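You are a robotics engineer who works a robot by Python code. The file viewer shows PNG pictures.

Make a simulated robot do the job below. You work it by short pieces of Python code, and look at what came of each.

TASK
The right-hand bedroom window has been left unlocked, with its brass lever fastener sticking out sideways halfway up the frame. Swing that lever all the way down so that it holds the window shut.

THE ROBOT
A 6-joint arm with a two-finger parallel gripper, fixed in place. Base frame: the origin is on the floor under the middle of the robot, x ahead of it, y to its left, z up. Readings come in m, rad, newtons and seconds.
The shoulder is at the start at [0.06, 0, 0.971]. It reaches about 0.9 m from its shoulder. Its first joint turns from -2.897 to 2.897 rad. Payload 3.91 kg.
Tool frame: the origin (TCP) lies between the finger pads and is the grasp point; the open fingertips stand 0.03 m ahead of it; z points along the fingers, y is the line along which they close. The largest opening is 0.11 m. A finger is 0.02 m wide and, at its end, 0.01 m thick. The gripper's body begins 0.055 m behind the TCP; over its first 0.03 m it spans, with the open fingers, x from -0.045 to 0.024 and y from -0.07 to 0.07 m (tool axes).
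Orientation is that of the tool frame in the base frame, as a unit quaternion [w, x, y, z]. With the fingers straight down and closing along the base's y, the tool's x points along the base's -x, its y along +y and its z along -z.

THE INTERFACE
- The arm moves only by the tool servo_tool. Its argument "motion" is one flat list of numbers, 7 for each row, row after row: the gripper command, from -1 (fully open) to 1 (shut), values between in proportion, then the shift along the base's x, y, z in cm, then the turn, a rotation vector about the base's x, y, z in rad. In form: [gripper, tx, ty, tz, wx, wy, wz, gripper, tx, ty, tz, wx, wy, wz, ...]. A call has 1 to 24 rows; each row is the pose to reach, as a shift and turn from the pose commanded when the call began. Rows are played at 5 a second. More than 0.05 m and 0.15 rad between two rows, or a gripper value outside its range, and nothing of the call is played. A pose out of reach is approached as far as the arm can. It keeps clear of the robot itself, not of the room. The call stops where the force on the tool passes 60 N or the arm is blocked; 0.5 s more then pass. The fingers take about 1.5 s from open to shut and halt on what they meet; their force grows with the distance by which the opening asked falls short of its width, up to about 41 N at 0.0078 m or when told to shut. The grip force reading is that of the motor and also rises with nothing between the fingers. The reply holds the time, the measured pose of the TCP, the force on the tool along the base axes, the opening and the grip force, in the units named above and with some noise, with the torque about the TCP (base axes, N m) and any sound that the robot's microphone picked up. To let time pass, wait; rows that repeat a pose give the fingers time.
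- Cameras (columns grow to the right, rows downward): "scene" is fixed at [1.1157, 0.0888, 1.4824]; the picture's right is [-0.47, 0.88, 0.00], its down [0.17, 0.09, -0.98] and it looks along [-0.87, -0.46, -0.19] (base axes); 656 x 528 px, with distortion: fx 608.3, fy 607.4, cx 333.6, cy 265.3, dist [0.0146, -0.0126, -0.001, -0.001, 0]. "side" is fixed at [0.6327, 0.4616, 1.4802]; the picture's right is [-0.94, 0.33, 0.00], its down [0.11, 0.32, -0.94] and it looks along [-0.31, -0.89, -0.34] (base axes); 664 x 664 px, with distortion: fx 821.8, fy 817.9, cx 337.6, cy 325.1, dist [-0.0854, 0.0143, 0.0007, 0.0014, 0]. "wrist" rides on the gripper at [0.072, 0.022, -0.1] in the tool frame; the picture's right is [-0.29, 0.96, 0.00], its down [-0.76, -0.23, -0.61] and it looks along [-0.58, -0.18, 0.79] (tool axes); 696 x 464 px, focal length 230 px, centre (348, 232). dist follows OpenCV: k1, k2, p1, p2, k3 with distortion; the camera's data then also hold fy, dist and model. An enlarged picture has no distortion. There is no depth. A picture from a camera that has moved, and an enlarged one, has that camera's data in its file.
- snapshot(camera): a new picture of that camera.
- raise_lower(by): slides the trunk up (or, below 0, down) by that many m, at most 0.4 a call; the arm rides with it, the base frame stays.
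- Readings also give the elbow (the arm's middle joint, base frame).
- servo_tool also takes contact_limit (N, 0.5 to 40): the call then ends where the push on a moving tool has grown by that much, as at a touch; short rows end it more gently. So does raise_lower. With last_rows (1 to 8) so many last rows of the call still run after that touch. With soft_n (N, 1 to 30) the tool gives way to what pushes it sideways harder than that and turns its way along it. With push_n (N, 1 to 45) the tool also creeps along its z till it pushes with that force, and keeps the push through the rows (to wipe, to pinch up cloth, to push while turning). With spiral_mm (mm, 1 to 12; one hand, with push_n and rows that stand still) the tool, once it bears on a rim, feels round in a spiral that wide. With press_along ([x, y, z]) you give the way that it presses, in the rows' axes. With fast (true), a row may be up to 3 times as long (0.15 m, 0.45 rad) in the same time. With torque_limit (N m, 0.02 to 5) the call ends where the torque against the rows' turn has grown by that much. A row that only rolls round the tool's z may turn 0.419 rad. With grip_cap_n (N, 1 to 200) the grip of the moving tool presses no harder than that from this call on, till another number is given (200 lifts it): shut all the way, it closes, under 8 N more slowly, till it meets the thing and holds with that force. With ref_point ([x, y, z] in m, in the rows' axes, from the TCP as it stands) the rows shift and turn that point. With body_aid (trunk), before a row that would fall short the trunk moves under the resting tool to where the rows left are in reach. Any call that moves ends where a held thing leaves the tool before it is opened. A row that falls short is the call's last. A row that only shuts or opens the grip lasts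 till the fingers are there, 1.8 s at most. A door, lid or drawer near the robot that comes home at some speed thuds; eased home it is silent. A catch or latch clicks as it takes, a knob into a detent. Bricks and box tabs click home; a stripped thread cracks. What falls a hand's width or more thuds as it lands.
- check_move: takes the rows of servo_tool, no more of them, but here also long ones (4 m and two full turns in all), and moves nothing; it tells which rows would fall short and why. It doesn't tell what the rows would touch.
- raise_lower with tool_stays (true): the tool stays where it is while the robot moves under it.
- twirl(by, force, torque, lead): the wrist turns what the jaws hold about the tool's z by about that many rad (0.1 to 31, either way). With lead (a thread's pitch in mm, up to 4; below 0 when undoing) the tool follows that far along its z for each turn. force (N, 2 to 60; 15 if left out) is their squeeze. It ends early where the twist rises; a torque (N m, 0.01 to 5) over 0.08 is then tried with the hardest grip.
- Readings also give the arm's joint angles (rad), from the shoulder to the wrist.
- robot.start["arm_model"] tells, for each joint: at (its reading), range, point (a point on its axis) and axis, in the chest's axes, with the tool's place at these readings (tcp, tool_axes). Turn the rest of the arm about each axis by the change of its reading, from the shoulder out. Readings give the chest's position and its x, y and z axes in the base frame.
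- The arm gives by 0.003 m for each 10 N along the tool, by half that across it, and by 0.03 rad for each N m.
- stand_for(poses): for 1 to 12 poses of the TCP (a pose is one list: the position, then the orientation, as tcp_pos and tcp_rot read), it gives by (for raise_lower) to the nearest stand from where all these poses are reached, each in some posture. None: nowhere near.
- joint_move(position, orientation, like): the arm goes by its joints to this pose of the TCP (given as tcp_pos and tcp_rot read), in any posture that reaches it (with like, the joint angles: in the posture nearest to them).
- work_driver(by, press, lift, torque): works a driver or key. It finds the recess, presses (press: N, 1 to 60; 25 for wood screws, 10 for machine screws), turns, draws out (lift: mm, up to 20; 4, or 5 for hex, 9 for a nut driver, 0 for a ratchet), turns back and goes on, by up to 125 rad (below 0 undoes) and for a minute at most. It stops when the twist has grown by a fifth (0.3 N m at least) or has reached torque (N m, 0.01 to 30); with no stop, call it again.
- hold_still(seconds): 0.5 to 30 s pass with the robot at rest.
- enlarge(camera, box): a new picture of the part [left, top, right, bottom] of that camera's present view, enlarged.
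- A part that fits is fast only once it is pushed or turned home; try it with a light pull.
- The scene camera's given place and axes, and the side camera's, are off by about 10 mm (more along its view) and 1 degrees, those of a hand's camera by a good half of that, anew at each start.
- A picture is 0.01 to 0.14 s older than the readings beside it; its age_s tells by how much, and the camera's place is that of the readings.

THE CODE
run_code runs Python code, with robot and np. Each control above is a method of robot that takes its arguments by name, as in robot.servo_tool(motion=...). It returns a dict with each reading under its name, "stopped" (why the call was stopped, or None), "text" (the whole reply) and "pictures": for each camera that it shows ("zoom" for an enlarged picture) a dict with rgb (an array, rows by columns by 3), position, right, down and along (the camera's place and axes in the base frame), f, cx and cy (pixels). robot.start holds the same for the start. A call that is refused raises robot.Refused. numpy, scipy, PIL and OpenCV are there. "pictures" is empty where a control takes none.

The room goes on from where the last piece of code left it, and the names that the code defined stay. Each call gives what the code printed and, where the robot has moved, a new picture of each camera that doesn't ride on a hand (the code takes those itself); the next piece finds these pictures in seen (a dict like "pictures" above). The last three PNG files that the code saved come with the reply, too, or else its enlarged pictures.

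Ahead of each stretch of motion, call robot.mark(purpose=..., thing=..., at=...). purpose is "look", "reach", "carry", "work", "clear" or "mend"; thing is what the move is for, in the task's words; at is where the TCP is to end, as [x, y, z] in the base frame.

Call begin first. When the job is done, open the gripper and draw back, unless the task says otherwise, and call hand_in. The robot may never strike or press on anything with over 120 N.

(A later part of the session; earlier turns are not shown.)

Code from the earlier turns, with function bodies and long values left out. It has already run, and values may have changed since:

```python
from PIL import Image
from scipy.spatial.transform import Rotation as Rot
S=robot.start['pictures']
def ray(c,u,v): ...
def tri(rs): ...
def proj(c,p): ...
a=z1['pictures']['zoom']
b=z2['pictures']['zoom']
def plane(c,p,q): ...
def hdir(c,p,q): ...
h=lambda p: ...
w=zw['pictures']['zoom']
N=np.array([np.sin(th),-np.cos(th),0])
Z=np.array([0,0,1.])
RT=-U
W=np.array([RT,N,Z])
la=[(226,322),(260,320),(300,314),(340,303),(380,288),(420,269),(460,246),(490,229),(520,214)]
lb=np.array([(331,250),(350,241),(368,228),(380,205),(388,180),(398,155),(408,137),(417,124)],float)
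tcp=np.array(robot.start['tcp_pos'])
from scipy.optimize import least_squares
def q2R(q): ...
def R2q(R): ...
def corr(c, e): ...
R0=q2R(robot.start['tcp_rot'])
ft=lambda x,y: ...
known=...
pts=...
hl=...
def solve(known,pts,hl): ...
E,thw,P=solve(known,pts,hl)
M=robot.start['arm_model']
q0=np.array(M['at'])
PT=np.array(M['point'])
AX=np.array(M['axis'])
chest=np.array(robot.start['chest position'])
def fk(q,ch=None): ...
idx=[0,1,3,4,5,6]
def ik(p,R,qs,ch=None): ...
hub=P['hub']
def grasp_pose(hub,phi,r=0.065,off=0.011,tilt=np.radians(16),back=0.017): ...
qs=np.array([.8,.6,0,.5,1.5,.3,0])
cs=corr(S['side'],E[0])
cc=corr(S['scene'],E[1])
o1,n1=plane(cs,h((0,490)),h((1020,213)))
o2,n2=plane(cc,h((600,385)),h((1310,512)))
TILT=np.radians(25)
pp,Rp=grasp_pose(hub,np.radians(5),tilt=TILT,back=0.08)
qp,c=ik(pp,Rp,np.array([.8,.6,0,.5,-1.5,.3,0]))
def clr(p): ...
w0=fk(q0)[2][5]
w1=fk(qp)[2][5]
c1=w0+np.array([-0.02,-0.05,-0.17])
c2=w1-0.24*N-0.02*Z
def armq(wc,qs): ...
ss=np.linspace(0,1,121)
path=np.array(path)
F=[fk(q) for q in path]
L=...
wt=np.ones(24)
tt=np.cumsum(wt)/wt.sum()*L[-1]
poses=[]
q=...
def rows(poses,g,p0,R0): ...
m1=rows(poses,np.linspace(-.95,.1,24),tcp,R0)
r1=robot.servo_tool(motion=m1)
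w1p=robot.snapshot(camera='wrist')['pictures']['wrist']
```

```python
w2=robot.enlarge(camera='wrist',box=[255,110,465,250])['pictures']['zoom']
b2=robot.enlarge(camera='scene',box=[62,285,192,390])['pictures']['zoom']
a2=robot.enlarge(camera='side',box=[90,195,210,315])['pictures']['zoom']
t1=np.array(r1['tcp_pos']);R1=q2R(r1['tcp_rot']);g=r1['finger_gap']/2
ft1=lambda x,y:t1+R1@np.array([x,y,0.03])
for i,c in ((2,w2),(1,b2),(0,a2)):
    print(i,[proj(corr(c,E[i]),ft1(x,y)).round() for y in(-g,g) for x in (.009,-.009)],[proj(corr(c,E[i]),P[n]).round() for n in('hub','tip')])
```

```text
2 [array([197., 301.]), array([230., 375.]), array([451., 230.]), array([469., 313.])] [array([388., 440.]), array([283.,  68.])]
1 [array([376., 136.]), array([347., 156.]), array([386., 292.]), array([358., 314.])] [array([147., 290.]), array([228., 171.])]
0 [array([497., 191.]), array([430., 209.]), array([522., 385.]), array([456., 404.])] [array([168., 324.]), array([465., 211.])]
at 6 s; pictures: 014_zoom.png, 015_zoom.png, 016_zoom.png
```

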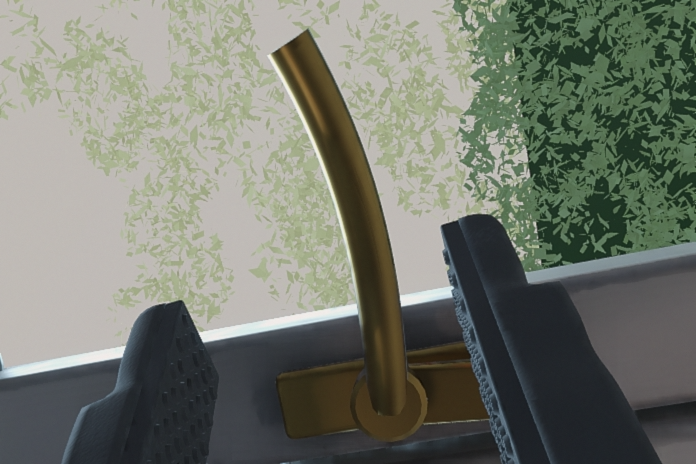

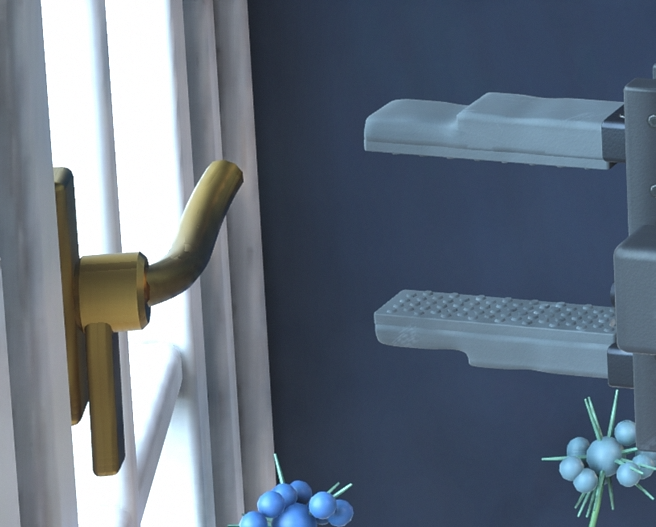

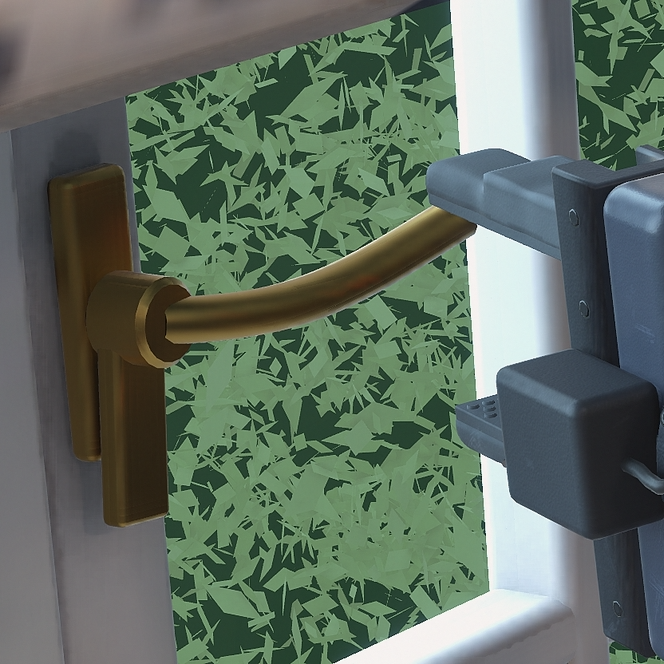

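```python
known2=known+[(2,w2,ft1(.009,-g),(181,300)),(2,w2,ft1(-.009,-g),(218,372)),(2,w2,ft1(.009,g),(441,225)),
 (1,b2,ft1(-.009,-g),(365,151)),(1,b2,ft1(.009,g),(402,290)),(1,b2,ft1(-.009,g),(374,313)),
 (0,a2,ft1(-.009,-g),(429,203)),(0,a2,ft1(-.009,g),(456,405))]
pts2={k:list(v) for k,v in pts.items()}
pts2['hub'].append((2,w2,(391,407)));pts2['tip'].append((2,w2,(289,42)))
E2,thw,P2=solve(known2,pts2,hl)
for i,c,Pk,p in known2: print(i,(proj(corr(c,E2[i]),Pk)-p).round(1))
for n in('hub','tip'):
    for i,c,p in pts2[n]:print(n,i,(proj(corr(c,E2[i]),P2[n])-p).round(1))
lw=np.array([(389,405),(385,360),(379,300),(369,240),(352,180),(329,120),(308,76),(289,42)],float)
def fine(l):
    l=np.array(l,float);t=np.linspace(0,len(l)-1,60);return np.c_[np.interp(t,range(len(l)),l[:,0]),np.interp(t,range(len(l)),l[:,1])]
A=corr(a,E2[0]);B=corr(b,E2[1]);Wc=corr(w2,E2[2]);fa=fine(la);fb=fine(lb)
for pw in lw:
    o,d=ray(Wc,*pw)
    best=min(((np.linalg.norm(fa-proj(A,o+k*d),axis=1).min()**2+np.linalg.norm(fb-proj(B,o+k*d),axis=1).min()**2,k) for k in np.arange(.15,.26,.0005)))
    print(pw,W@(o+best[1]*d-P2['hub']),np.sqrt(best[0]))
```

```text
cost 24.166515654006087 wall 45.33703053324841 0.21741289030307095
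[[ 0.0019 -0.0132  0.0046 -0.0052 -0.0055  0.0063]
 [-0.0065  0.0047  0.0051  0.013  -0.014  -0.0025]
 [-0.0006 -0.0014  0.0025  0.0019 -0.01    0.0081]]
hub [ 0.5593 -0.6117  1.2207] [0.0457 0.8276 1.2207] [0.0011 0.0009 0.0006]
tong [ 0.5692 -0.6156  1.1719] [0.0416 0.8374 1.1719] [0.0012 0.0021 0.0011]
tip [ 0.4807 -0.6672  1.2285] [0.1403 0.8103 1.2285] [0.0009 0.0015 0.0006]
fl1 [ 0.2917 -0.8665  1.0116] [0.415  0.8147 1.0116] [0.0047 0.0085 0.0039]
fl2 [ 0.1348 -0.8428  0.9924] [0.5079 0.686  0.9924] [0.0065 0.0098 0.0046]
vase [ 0.2424 -0.8179  0.8457] [0.4148 0.7454 0.8457] [0.0059 0.0094 0.0057]
wallc [-0.1146 -0.751   0.677 ] [0.6168 0.4435 0.677 ] [0.0129 0.0136 0.0104]
0 [4.  0.2]
0 [-2.7  0.7]
0 [-0.6 -1.8]
1 [ 0.3 -0.3]
2 [-6.3  2.3]
2 [-8.7 -1.8]
2 [-4.6  1.7]
2 [-3.9 -9.5]
2 [9.3 0.7]
2 [7.2 2.9]
2 [4.7 2.7]
1 [0.5 3. ]
1 [ 0.7 -2. ]
1 [ 1.3 -2.4]
0 [1.5 4.3]
0 [ 1.2 -2.7]
hub 0 [-2.  1.]
hub 1 [-1.3 -0. ]
hub 2 [-2.6 -1.5]
hub 2 [0.4 0.9]
tip 0 [-2.2 -1.5]
tip 1 [1.3 5. ]
tip 2 [-0.7 -0.2]
[389. 405.] [ 0.0011 -0.0009  0.0005] 1.6173883991845532
[385. 360.] [ 0.0144 -0.0048 -0.0008] 2.8232858580518543
[379. 300.] [ 0.0308 -0.0078 -0.0022] 1.4408523983081205
[369. 240.] [ 0.0463 -0.0081 -0.0023] 2.5745752834682976
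[352. 180.] [ 0.0616 -0.0096 -0.0007] 1.7795064334102375
[329. 120.] [ 0.0765 -0.0114  0.0022] 1.847922195497953
[308.  76.] [ 0.0869 -0.014   0.0051] 2.531849408389957
[289.  42.] [ 0.0947 -0.0166  0.0078] 4.239370045913662
at 6 s; pictures: none, as the robot has not moved
```

```python
th=np.radians(45.4)
U=np.array([np.cos(th),np.sin(th),0]);N=np.array([np.sin(th),-np.cos(th),0]);RT=-U;W=np.array([RT,N,Z])
hub=P2['hub']
def onN(c,p,dn):
    o,d=ray(c,*p);k=((hub-o)@N+dn)/(d@N);return W@(o+k*d-hub)
w0c=corr(w,E2[2])
for nm,c,p,q,dn in [('tongue',w0c,(135,219),(259,97),.01),('tongue',w0c,(183,250),(308,110),.01),('plate',w0c,(62,408),(269,168),.018),('tongue',Wc,(415,366),(471,360),.01),('tongue',Wc,(427,423),(486,420),.01),('plate',Wc,(279,374),(463,342),.018)]:
    u=onN(c,q,dn)-onN(c,p,dn);print(nm,onN(c,p,dn),np.degrees(np.arctan2(-u[0],-u[2])))
_,Rg=grasp_pose(hub,np.radians(9),tilt=TILT)
lp=hub+0.064*RT-0.010*N-0.0003*Z
pg=lp-0.015*Rg[:,2]
rv=Rot.from_matrix(Rg@R1.T).as_rotvec();print(W@(pg-t1),rv)
ks=[.1,.28,.5,.72,.9,1]
ps=[(t1+k*(pg-t1),Rot.from_rotvec(k*rv).as_matrix()@R1) for k in ks]+[(pg,Rg)]
m2=rows(ps,[.14,.19,.24,.29,.34,.4,1],t1,R1)
robot.mark(purpose='reach',thing='brass lever fastener',at=[float(v) for v in pg])
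r2=robot.servo_tool(motion=m2,grip_cap_n=20)
print(r2['text'],pg)
w3=robot.enlarge(camera='wrist',box=[230,90,500,330])['pictures']['zoom']
b3=robot.enlarge(camera='scene',box=[50,290,180,395])['pictures']['zoom']
a3=robot.enlarge(camera='side',box=[80,195,200,315])['pictures']['zoom']
```

```text
tongue [ 0.0079  0.01   -0.0111] 5.924909813070848
tongue [-0.0111  0.01   -0.0045] 1.9618799862618497
plate [-0.0116  0.018   0.0351] 0.8268802842679034
tongue [ 0.0088  0.01   -0.0081] 3.412241041178511
tongue [-0.0085  0.01   -0.0088] 6.060418721392913
plate [0.0118 0.018  0.0331] -0.23839391002948254
[ 0.0342  0.0671 -0.0046] [-0.0504  0.0496  0.0032]
time: 9.3
tcp_pos: [0.5014, -0.6395, 1.2177]
tcp_rot: [-0.078, 0.174, -0.66, 0.727]
wrist_force: [-1.5, -0.9, -0.1]
wrist_torque: [-0.14, 0.19, -0.06]
finger_gap: 0.0122
finger_force: 16.9
joint angles: [0.881, 0.815, 0.0, 0.789, -1.874, 0.34, 0.148]
elbow: [0.2139, -0.1911, 1.2392]
joints allow a turn about the tool's z of: [2.793, -3.142]
trunk travel left (down, up): [-0.411, 0.179]
chest position: [0.0001, 0.0, 0.9747]
chest axes: [[1.0, -0.0001, -0.0007], [0.0001, 1.0, 0.001], [0.0007, -0.001, 1.0]] [ 0.5019 -0.6362  1.2194]
at 9 s; pictures: scene, side, 018_zoom.png, 019_zoom.png, 020_zoom.png
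```

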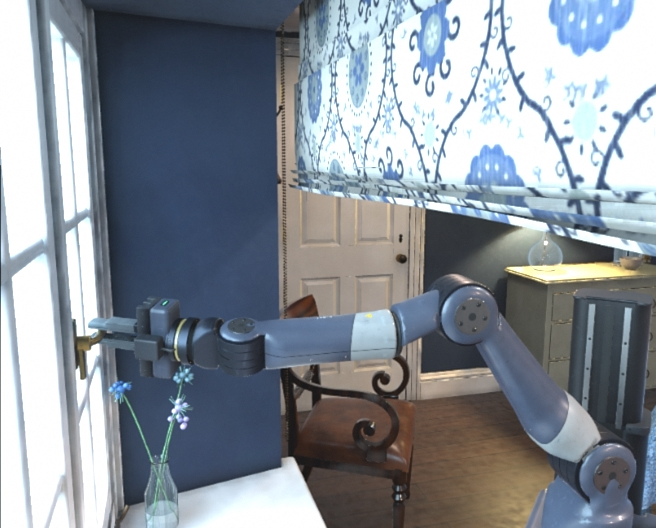

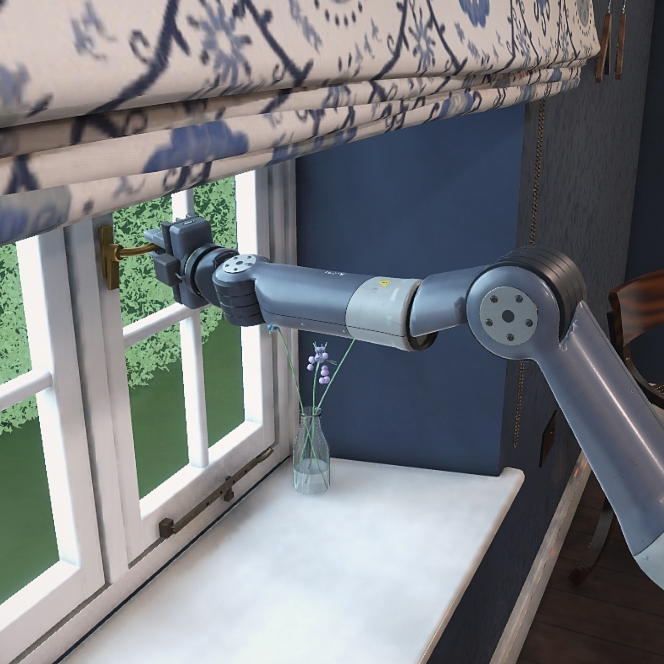

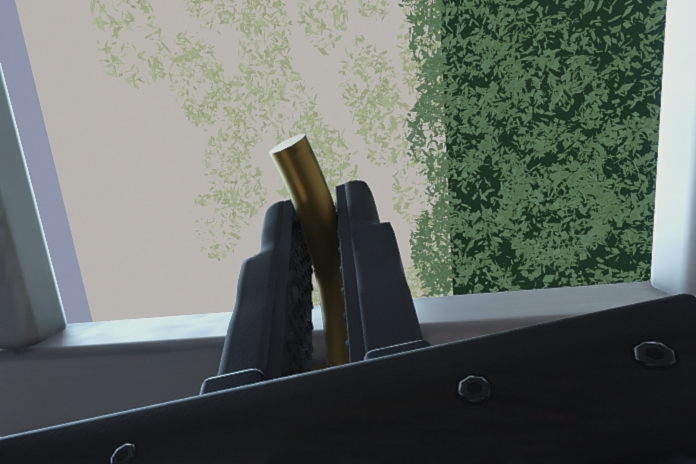

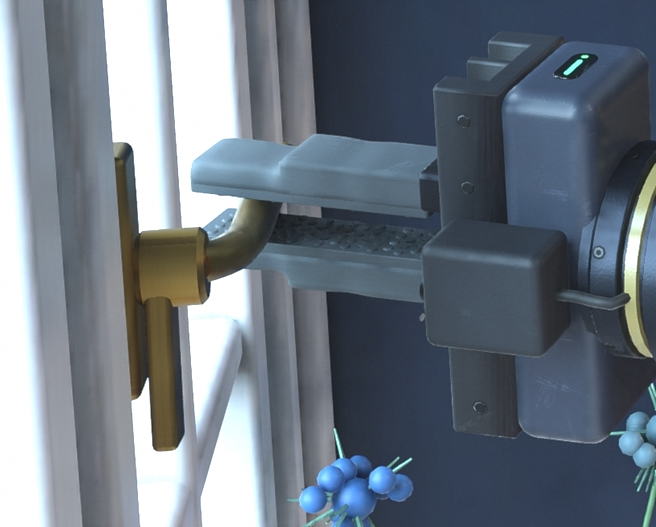

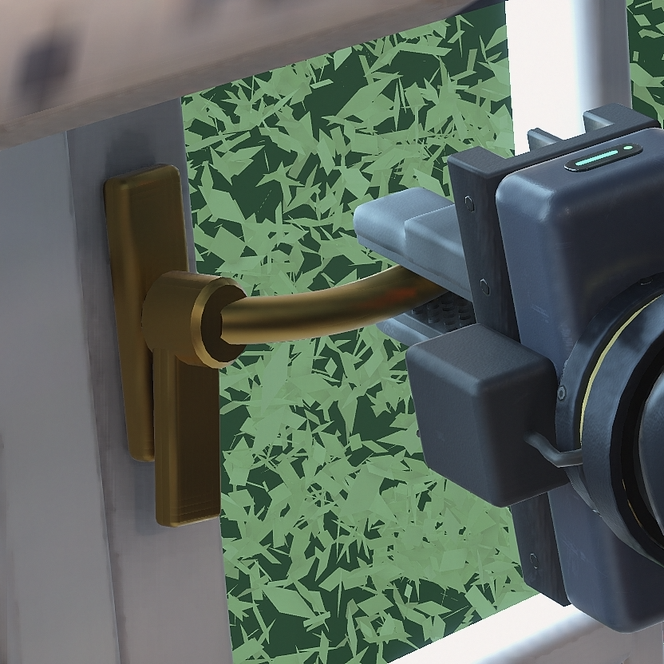

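```python
t2=np.array(r2['tcp_pos']);R2=q2R(r2['tcp_rot'])
ref=hub-t2
tot=np.radians(85)
wt=np.ones(16);wt[0]=.5;wt[-2:]=[.7,.4];an=np.cumsum(wt)/wt.sum()*tot
m3=[float(v) for t_ in an for v in [1,0,0,0,*(N*t_)]]
chk=rows([(hub+Rot.from_rotvec(N*t_).apply(t2-hub),Rot.from_rotvec(N*t_).as_matrix()@R2) for t_ in an],1,t2,R2)
txt=robot.check_move(motion=chk)['text'];print(txt)
pe=hub+Rot.from_rotvec(N*tot).apply(t2-hub);print(W@(pe-hub))
if 'every row' in txt:
    robot.mark(purpose='work',thing='brass lever fastener',at=[float(v) for v in pe])
    r3=robot.servo_tool(motion=m3,ref_point=[float(v) for v in ref],contact_limit=18)
    print(r3['text'])
    t3=np.array(r3['tcp_pos']);R3=q2R(r3['tcp_rot'])
    print(W@(t3-hub),np.degrees(W@Rot.from_matrix(R3@R2.T).as_rotvec()),W@r3['wrist_force'],W@r3['wrist_torque'])
    w4=robot.enlarge(camera='wrist',box=[200,70,530,330])['pictures']['zoom']
    b4=robot.enlarge(camera='scene',box=[30,300,180,420])['pictures']['zoom']
    a4=robot.enlarge(camera='side',box=[60,210,200,350])['pictures']['zoom']
```

```text
every row is in reach
[ 0.0023 -0.0217 -0.0605]
time: 13.5
tcp_pos: [0.5414, -0.6001, 1.1595]
tcp_rot: [0.453, 0.255, 0.799, -0.303]
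wrist_force: [-2.9, -7.4, 0.3]
wrist_torque: [-0.23, 0.3, -0.06]
finger_gap: 0.0124
finger_force: 19.4
joint angles: [0.892, 0.808, 0.0, 0.686, -0.016, 0.494, -0.264]
elbow: [0.2108, -0.1888, 1.2433]
joints allow a turn about the tool's z of: [3.316, -2.618]
trunk travel left (down, up): [-0.411, 0.179]
chest position: [0.0006, -0.0012, 0.9749]
chest axes: [[1.0, -0.0006, -0.0006], [0.0006, 1.0, 0.0017], [0.0006, -0.0017, 1.0]]
[ 0.0043 -0.0209 -0.0612] [ 0.162  84.8361 -0.2048] [7.3052 3.1311 0.3   ] [-0.0521 -0.3744 -0.06  ]
at 13 s; pictures: scene, side, 024_zoom.png, 025_zoom.png, 026_zoom.png
```

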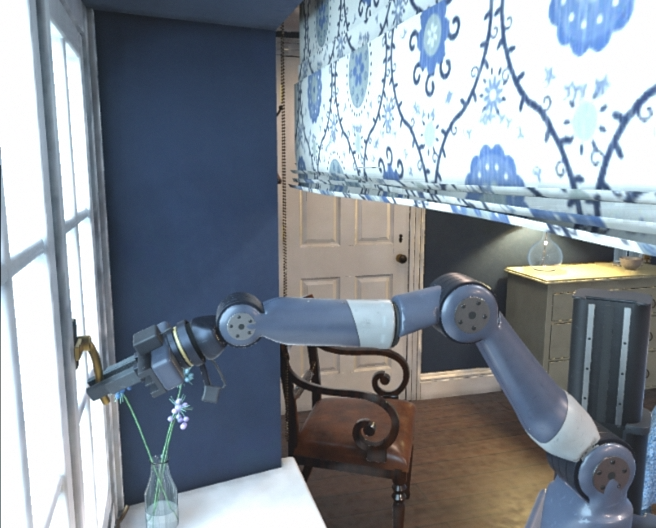

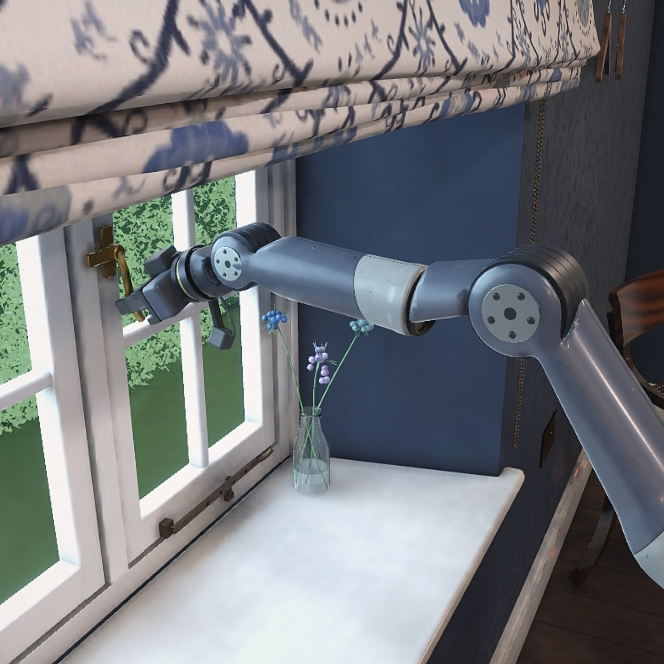

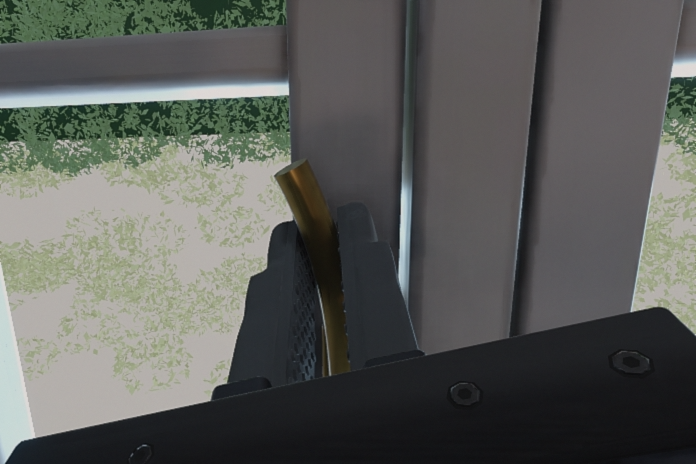

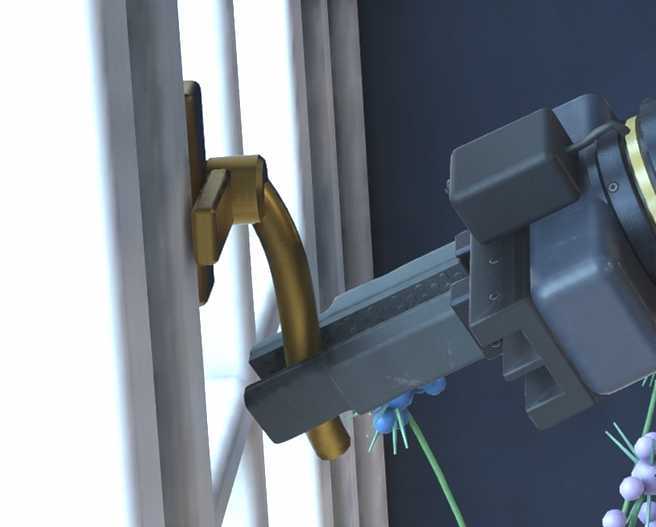

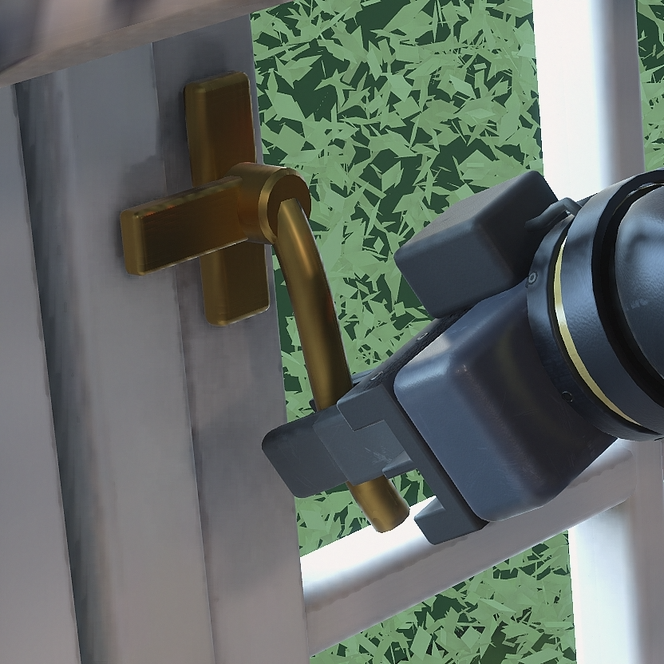

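```python
a5=robot.enlarge(camera='side',box=[55,205,165,315])['pictures']['zoom']
A4=corr(a4,E2[0]);B4=corr(b4,E2[1]);W4=corr(w4,E2[2])
for p,q in [((246,240),(139,276)),((240,180),(133,213))]:
    u=onN(A4,q,.01)-onN(A4,p,.01);print(onN(A4,p,.01),onN(A4,q,.01),np.degrees(np.arctan2(-u[0],-u[2])))
tp,e=tri([ray(A4,393,520),ray(B4,335,449),ray(W4,291,168)]);v=W@(tp-hub);v0=W@(P2['tip']-hub)
print(v,e,np.degrees(np.arctan2(v0[2],v0[0])-np.arctan2(v[2],v[0])))
im=np.clip((a5['rgb']/255.)**.6*255,0,255).astype('uint8')
Image.fromarray(im[100:480,140:480]).resize((1020,1140),Image.LANCZOS).save('t.png')
```

```text
[-0.0067  0.01   -0.0089] [-0.0499  0.01   -0.0081] 91.09544978909302
[-0.0065  0.01    0.0082] [-0.0494  0.01    0.0093] 91.3697134752277
[ 0.0139 -0.0149 -0.095 ] [0.000288418368708556, 0.0004771488805506945, 0.0002551723922287928] 86.40140627938013
at 13 s; pictures: t.png
```

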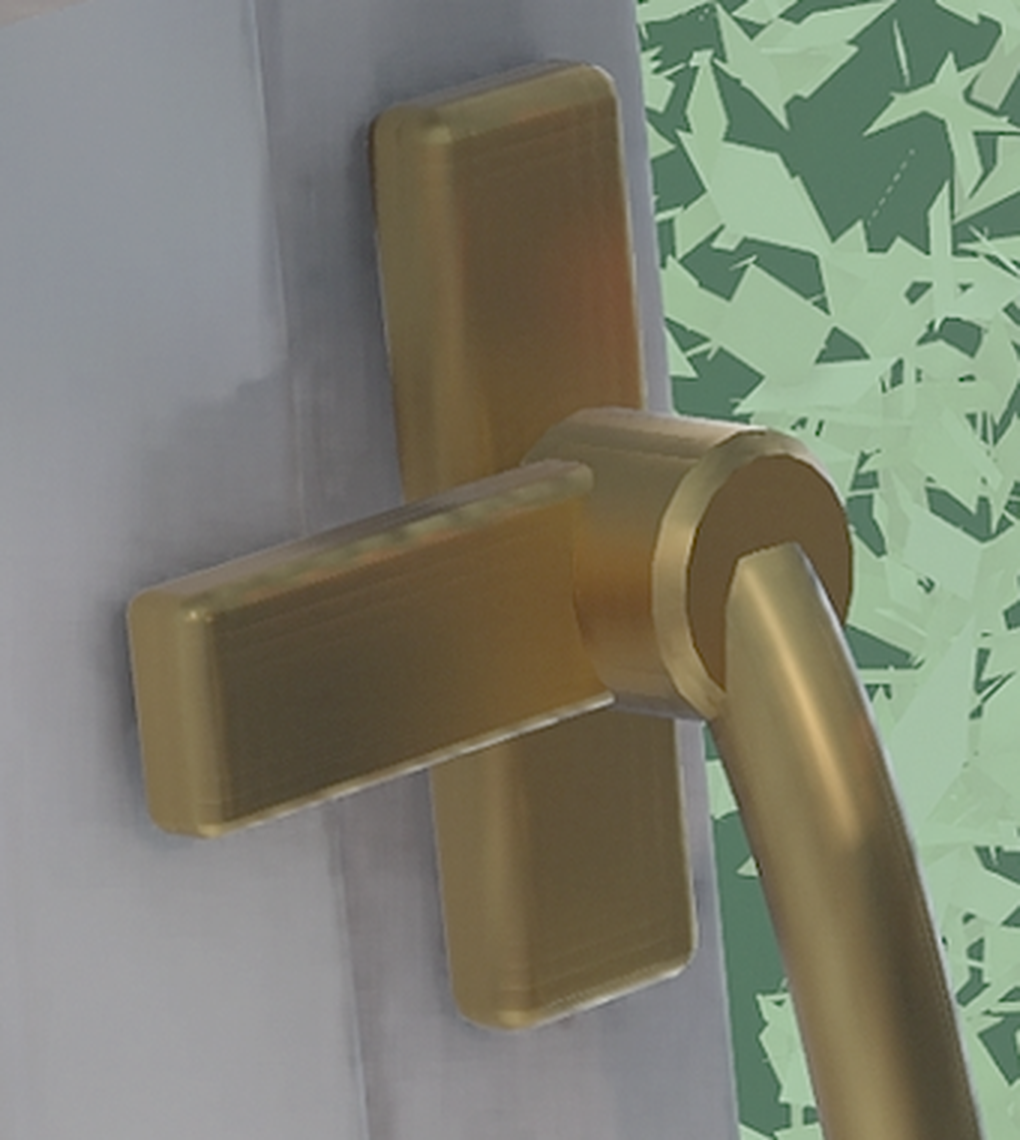

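```python
an=np.radians([.7,1.4,2.1,2.8,3.5])
pe=hub+Rot.from_rotvec(N*an[-1]).apply(t3-hub)
robot.mark(purpose='work',thing='brass lever fastener',at=[float(v) for v in pe])
r4=robot.servo_tool(motion=[float(v) for t_ in an for v in [1,0,0,0,*(N*t_)]],ref_point=[float(v) for v in hub-t3],contact_limit=5)
print(r4['text'])
t4=np.array(r4['tcp_pos']);R4=q2R(r4['tcp_rot'])
print(W@(t4-hub),np.degrees(W@Rot.from_matrix(R4@R2.T).as_rotvec()),W@r4['wrist_force'],W@r4['wrist_torque'])
a6=robot.enlarge(camera='side',box=[55,205,165,315])['pictures']['zoom']
im=np.clip((a6['rgb']/255.)**.6*255,0,255).astype('uint8')
Image.fromarray(im[100:480,140:480]).resize((1020,1140),Image.LANCZOS).save('t2.png')
```

```text
time: 14.9
tcp_pos: [0.5413, -0.6003, 1.1599]
tcp_rot: [0.456, 0.26, 0.799, -0.293]
wrist_force: [-3.2, -3.8, 0.2]
wrist_torque: [-0.18, 0.23, 0.03]
finger_gap: 0.0127
finger_force: 20.6
joint angles: [0.897, 0.812, 0.0, 0.674, 0.021, 0.508, -0.279]
elbow: [0.2111, -0.1905, 1.2457]
joints allow a turn about the tool's z of: [3.316, -2.618]
trunk travel left (down, up): [-0.411, 0.179]
chest position: [0.0007, -0.0007, 0.9751]
chest axes: [[1.0, 0.0004, -0.0005], [-0.0004, 1.0, 0.0013], [0.0005, -0.0013, 1.0]]
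stopped in row 5: the force on the tool changed by as much as was asked; the commanded pose now lies on the row's line, as far along as the tool got
[ 0.0045 -0.0208 -0.0608] [-0.1547 86.1297 -0.2482] [4.9526 0.3897 0.2   ] [-0.0374 -0.2897  0.03  ]
at 15 s; pictures: scene, side, t2.png
```

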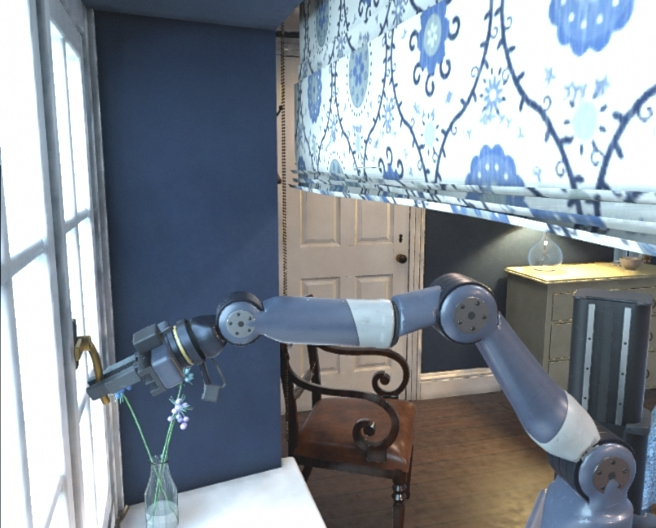

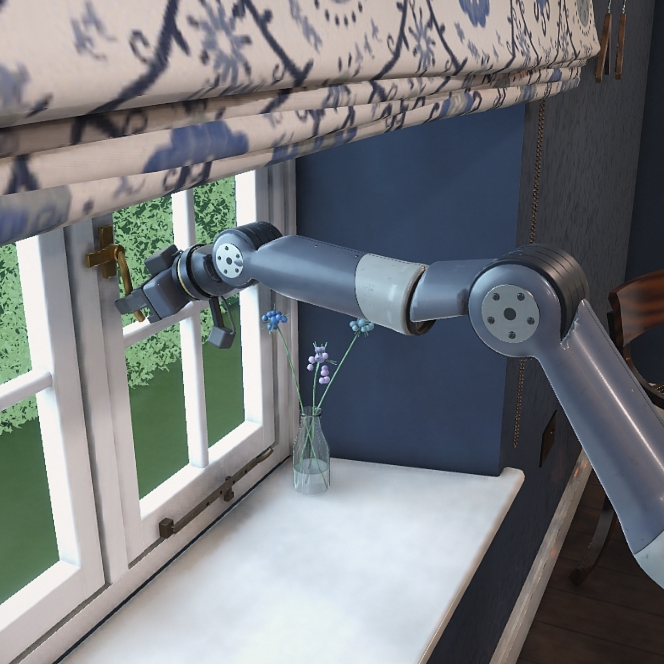

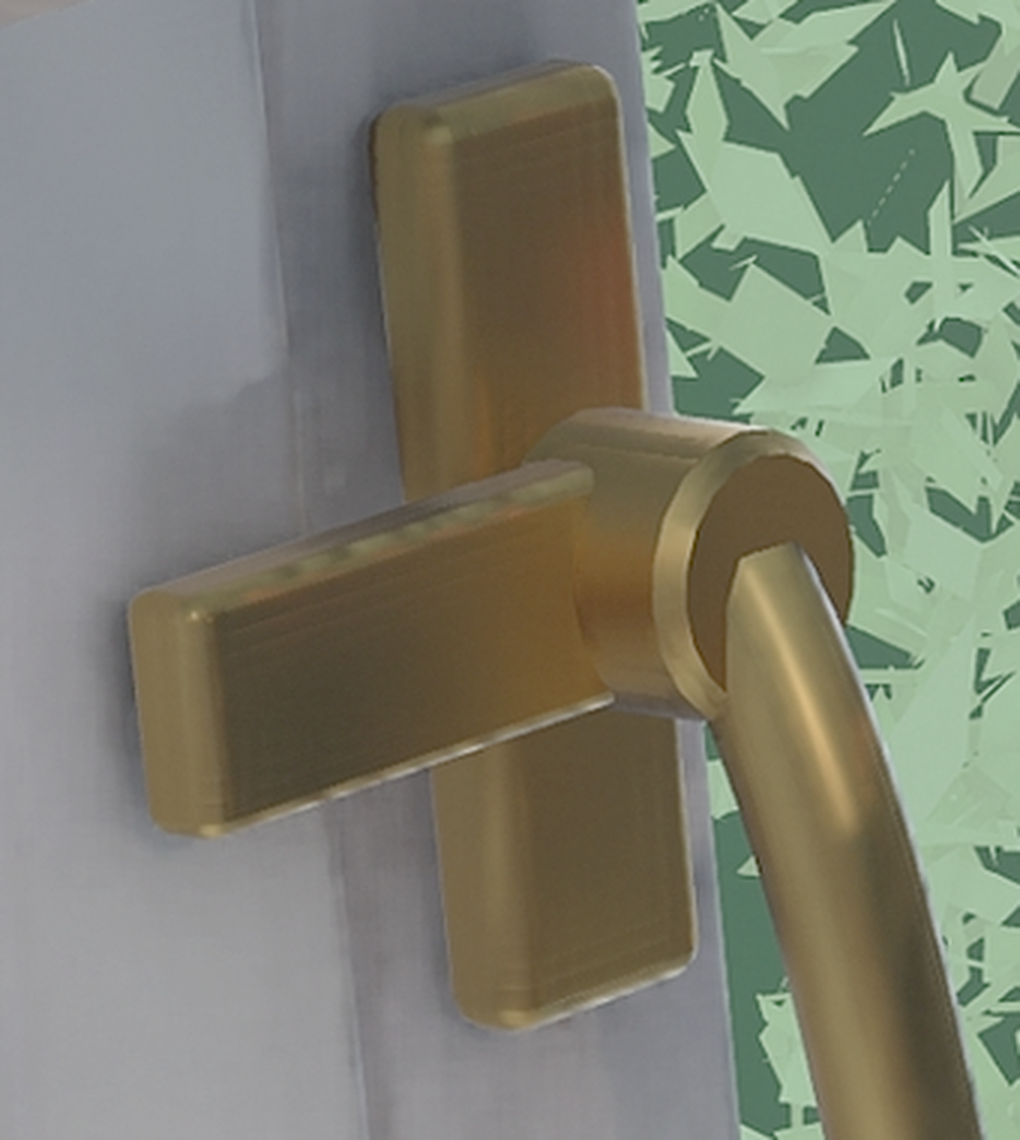

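```python
ds=[0,.01,.03,.06,.09,.115,.132,.14]
gs=[.35,.3,.15,-.1,-.35,-.6,-.85,-1]
qe,_=ik(t4-.14*N,R4,np.array(r4['joint angles']));ps=fk(qe)[2]
cl=min(clr(ps[4]+k*(ps[5]-ps[4])) for k in np.linspace(-.4,1,15));print(qe,cl,clr(ps[3]))
assert cl>.08
robot.mark(purpose='clear',thing='brass lever fastener',at=[float(v) for v in t4-.14*N])
r5=robot.servo_tool(motion=[float(v) for d,g_ in zip(ds,gs) for v in [g_,*(-100*d*N),0,0,0]])
print(r5['text'])
w7=robot.snapshot(camera='wrist')['pictures']['wrist'];Image.fromarray(w7['rgb']).resize((1392,928),Image.LANCZOS).save('w7.png')
a7=robot.enlarge(camera='side',box=[60,210,200,350])['pictures']['zoom'];Image.fromarray(a7['rgb']).save('a7.png')
b7=robot.enlarge(camera='scene',box=[30,300,180,420])['pictures']['zoom'];Image.fromarray(b7['rgb']).save('b7.png')
```

```text
[ 0.9371  0.4024  0.      1.2974  0.1585  0.2996 -0.4296] 0.11999136000551663 0.18661396160681504
time: 18.5
tcp_pos: [0.4426, -0.502, 1.1635]
tcp_rot: [0.459, 0.261, 0.798, -0.29]
wrist_force: [-0.2, -0.2, -0.6]
wrist_torque: [-0.01, 0.01, 0.04]
finger_gap: 0.1097
finger_force: 0.0
joint angles: [0.937, 0.398, 0.0, 1.309, 0.18, 0.29, -0.443]
elbow: [0.1263, -0.0929, 1.3184]
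joints allow a turn about the tool's z of: [3.491, -2.618]
trunk travel left (down, up): [-0.411, 0.179]
chest position: [0.0, -0.0008, 0.9744]
chest axes: [[1.0, 0.0, -0.0003], [0.0, 1.0, 0.0004], [0.0003, -0.0004, 1.0]]
at 19 s; pictures: scene, side, w7.png, a7.png, b7.png
```

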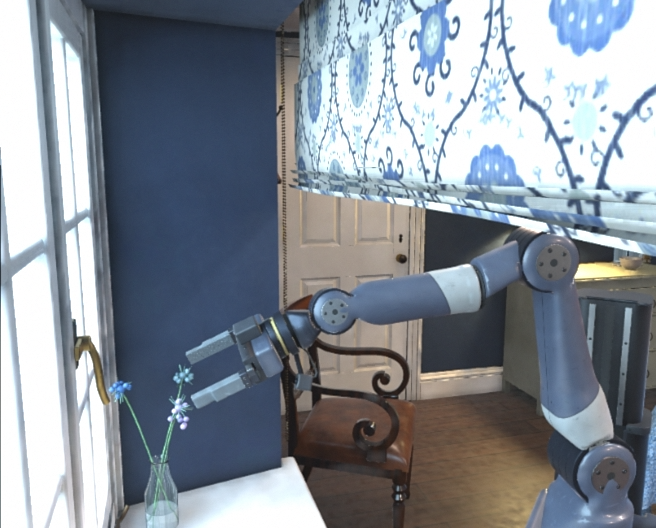

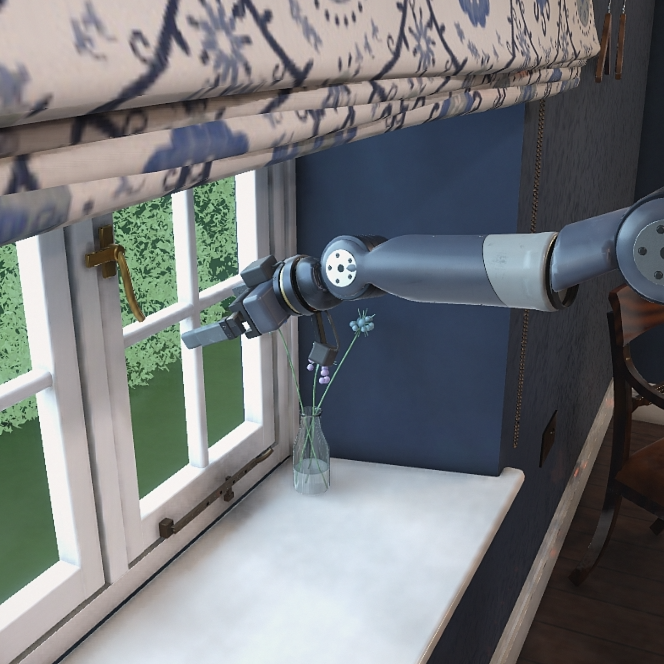

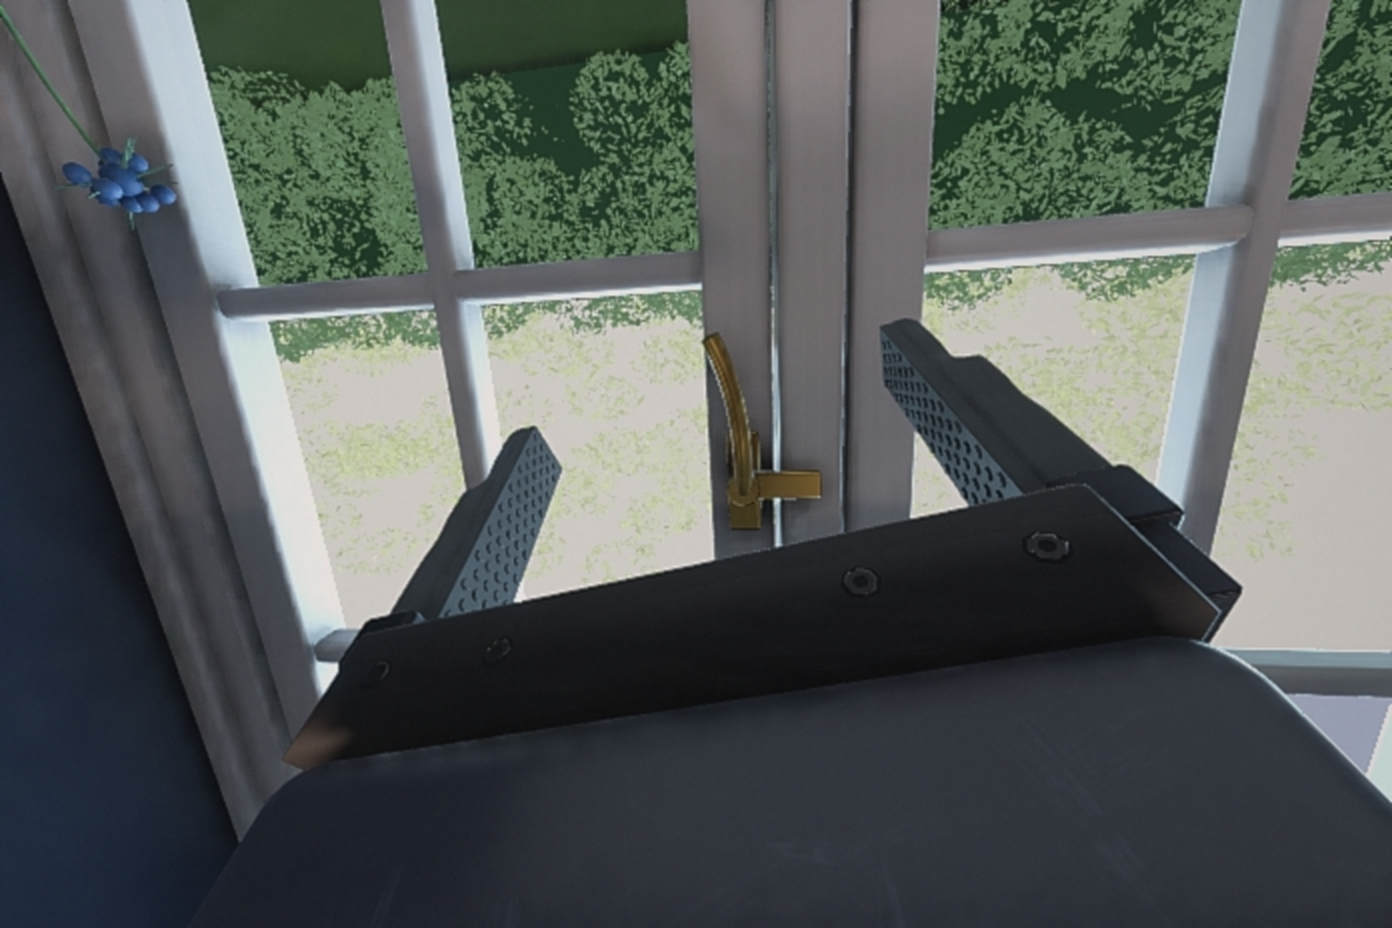

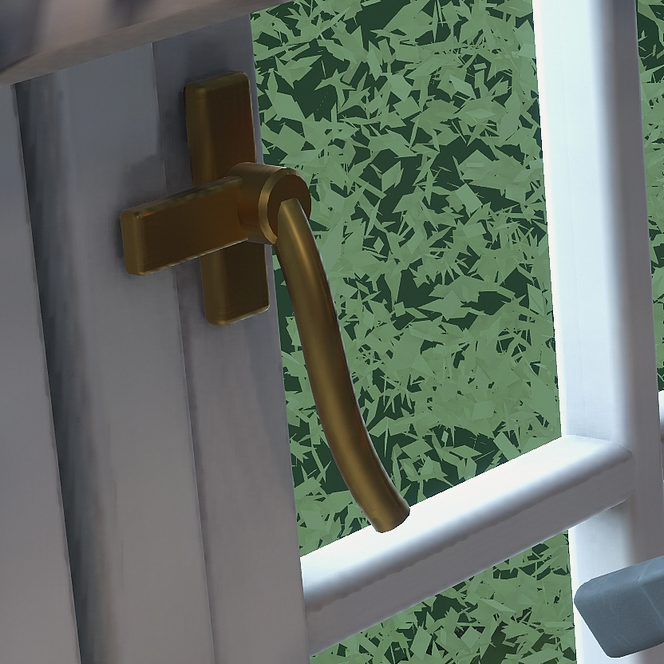

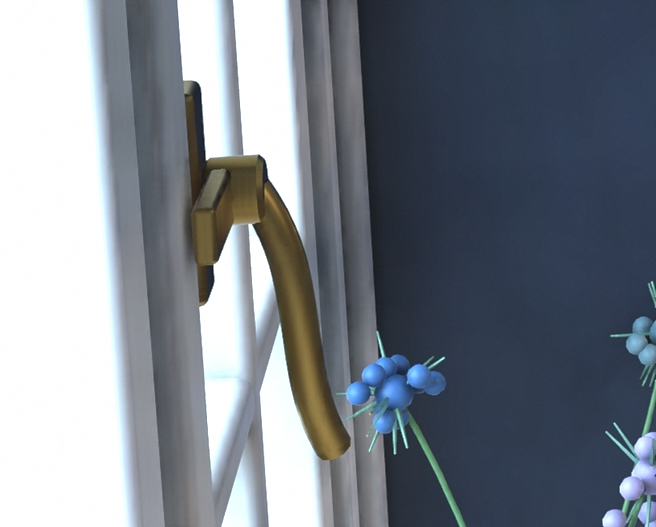

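Request:
hand_in()

```text
Handed in.
```

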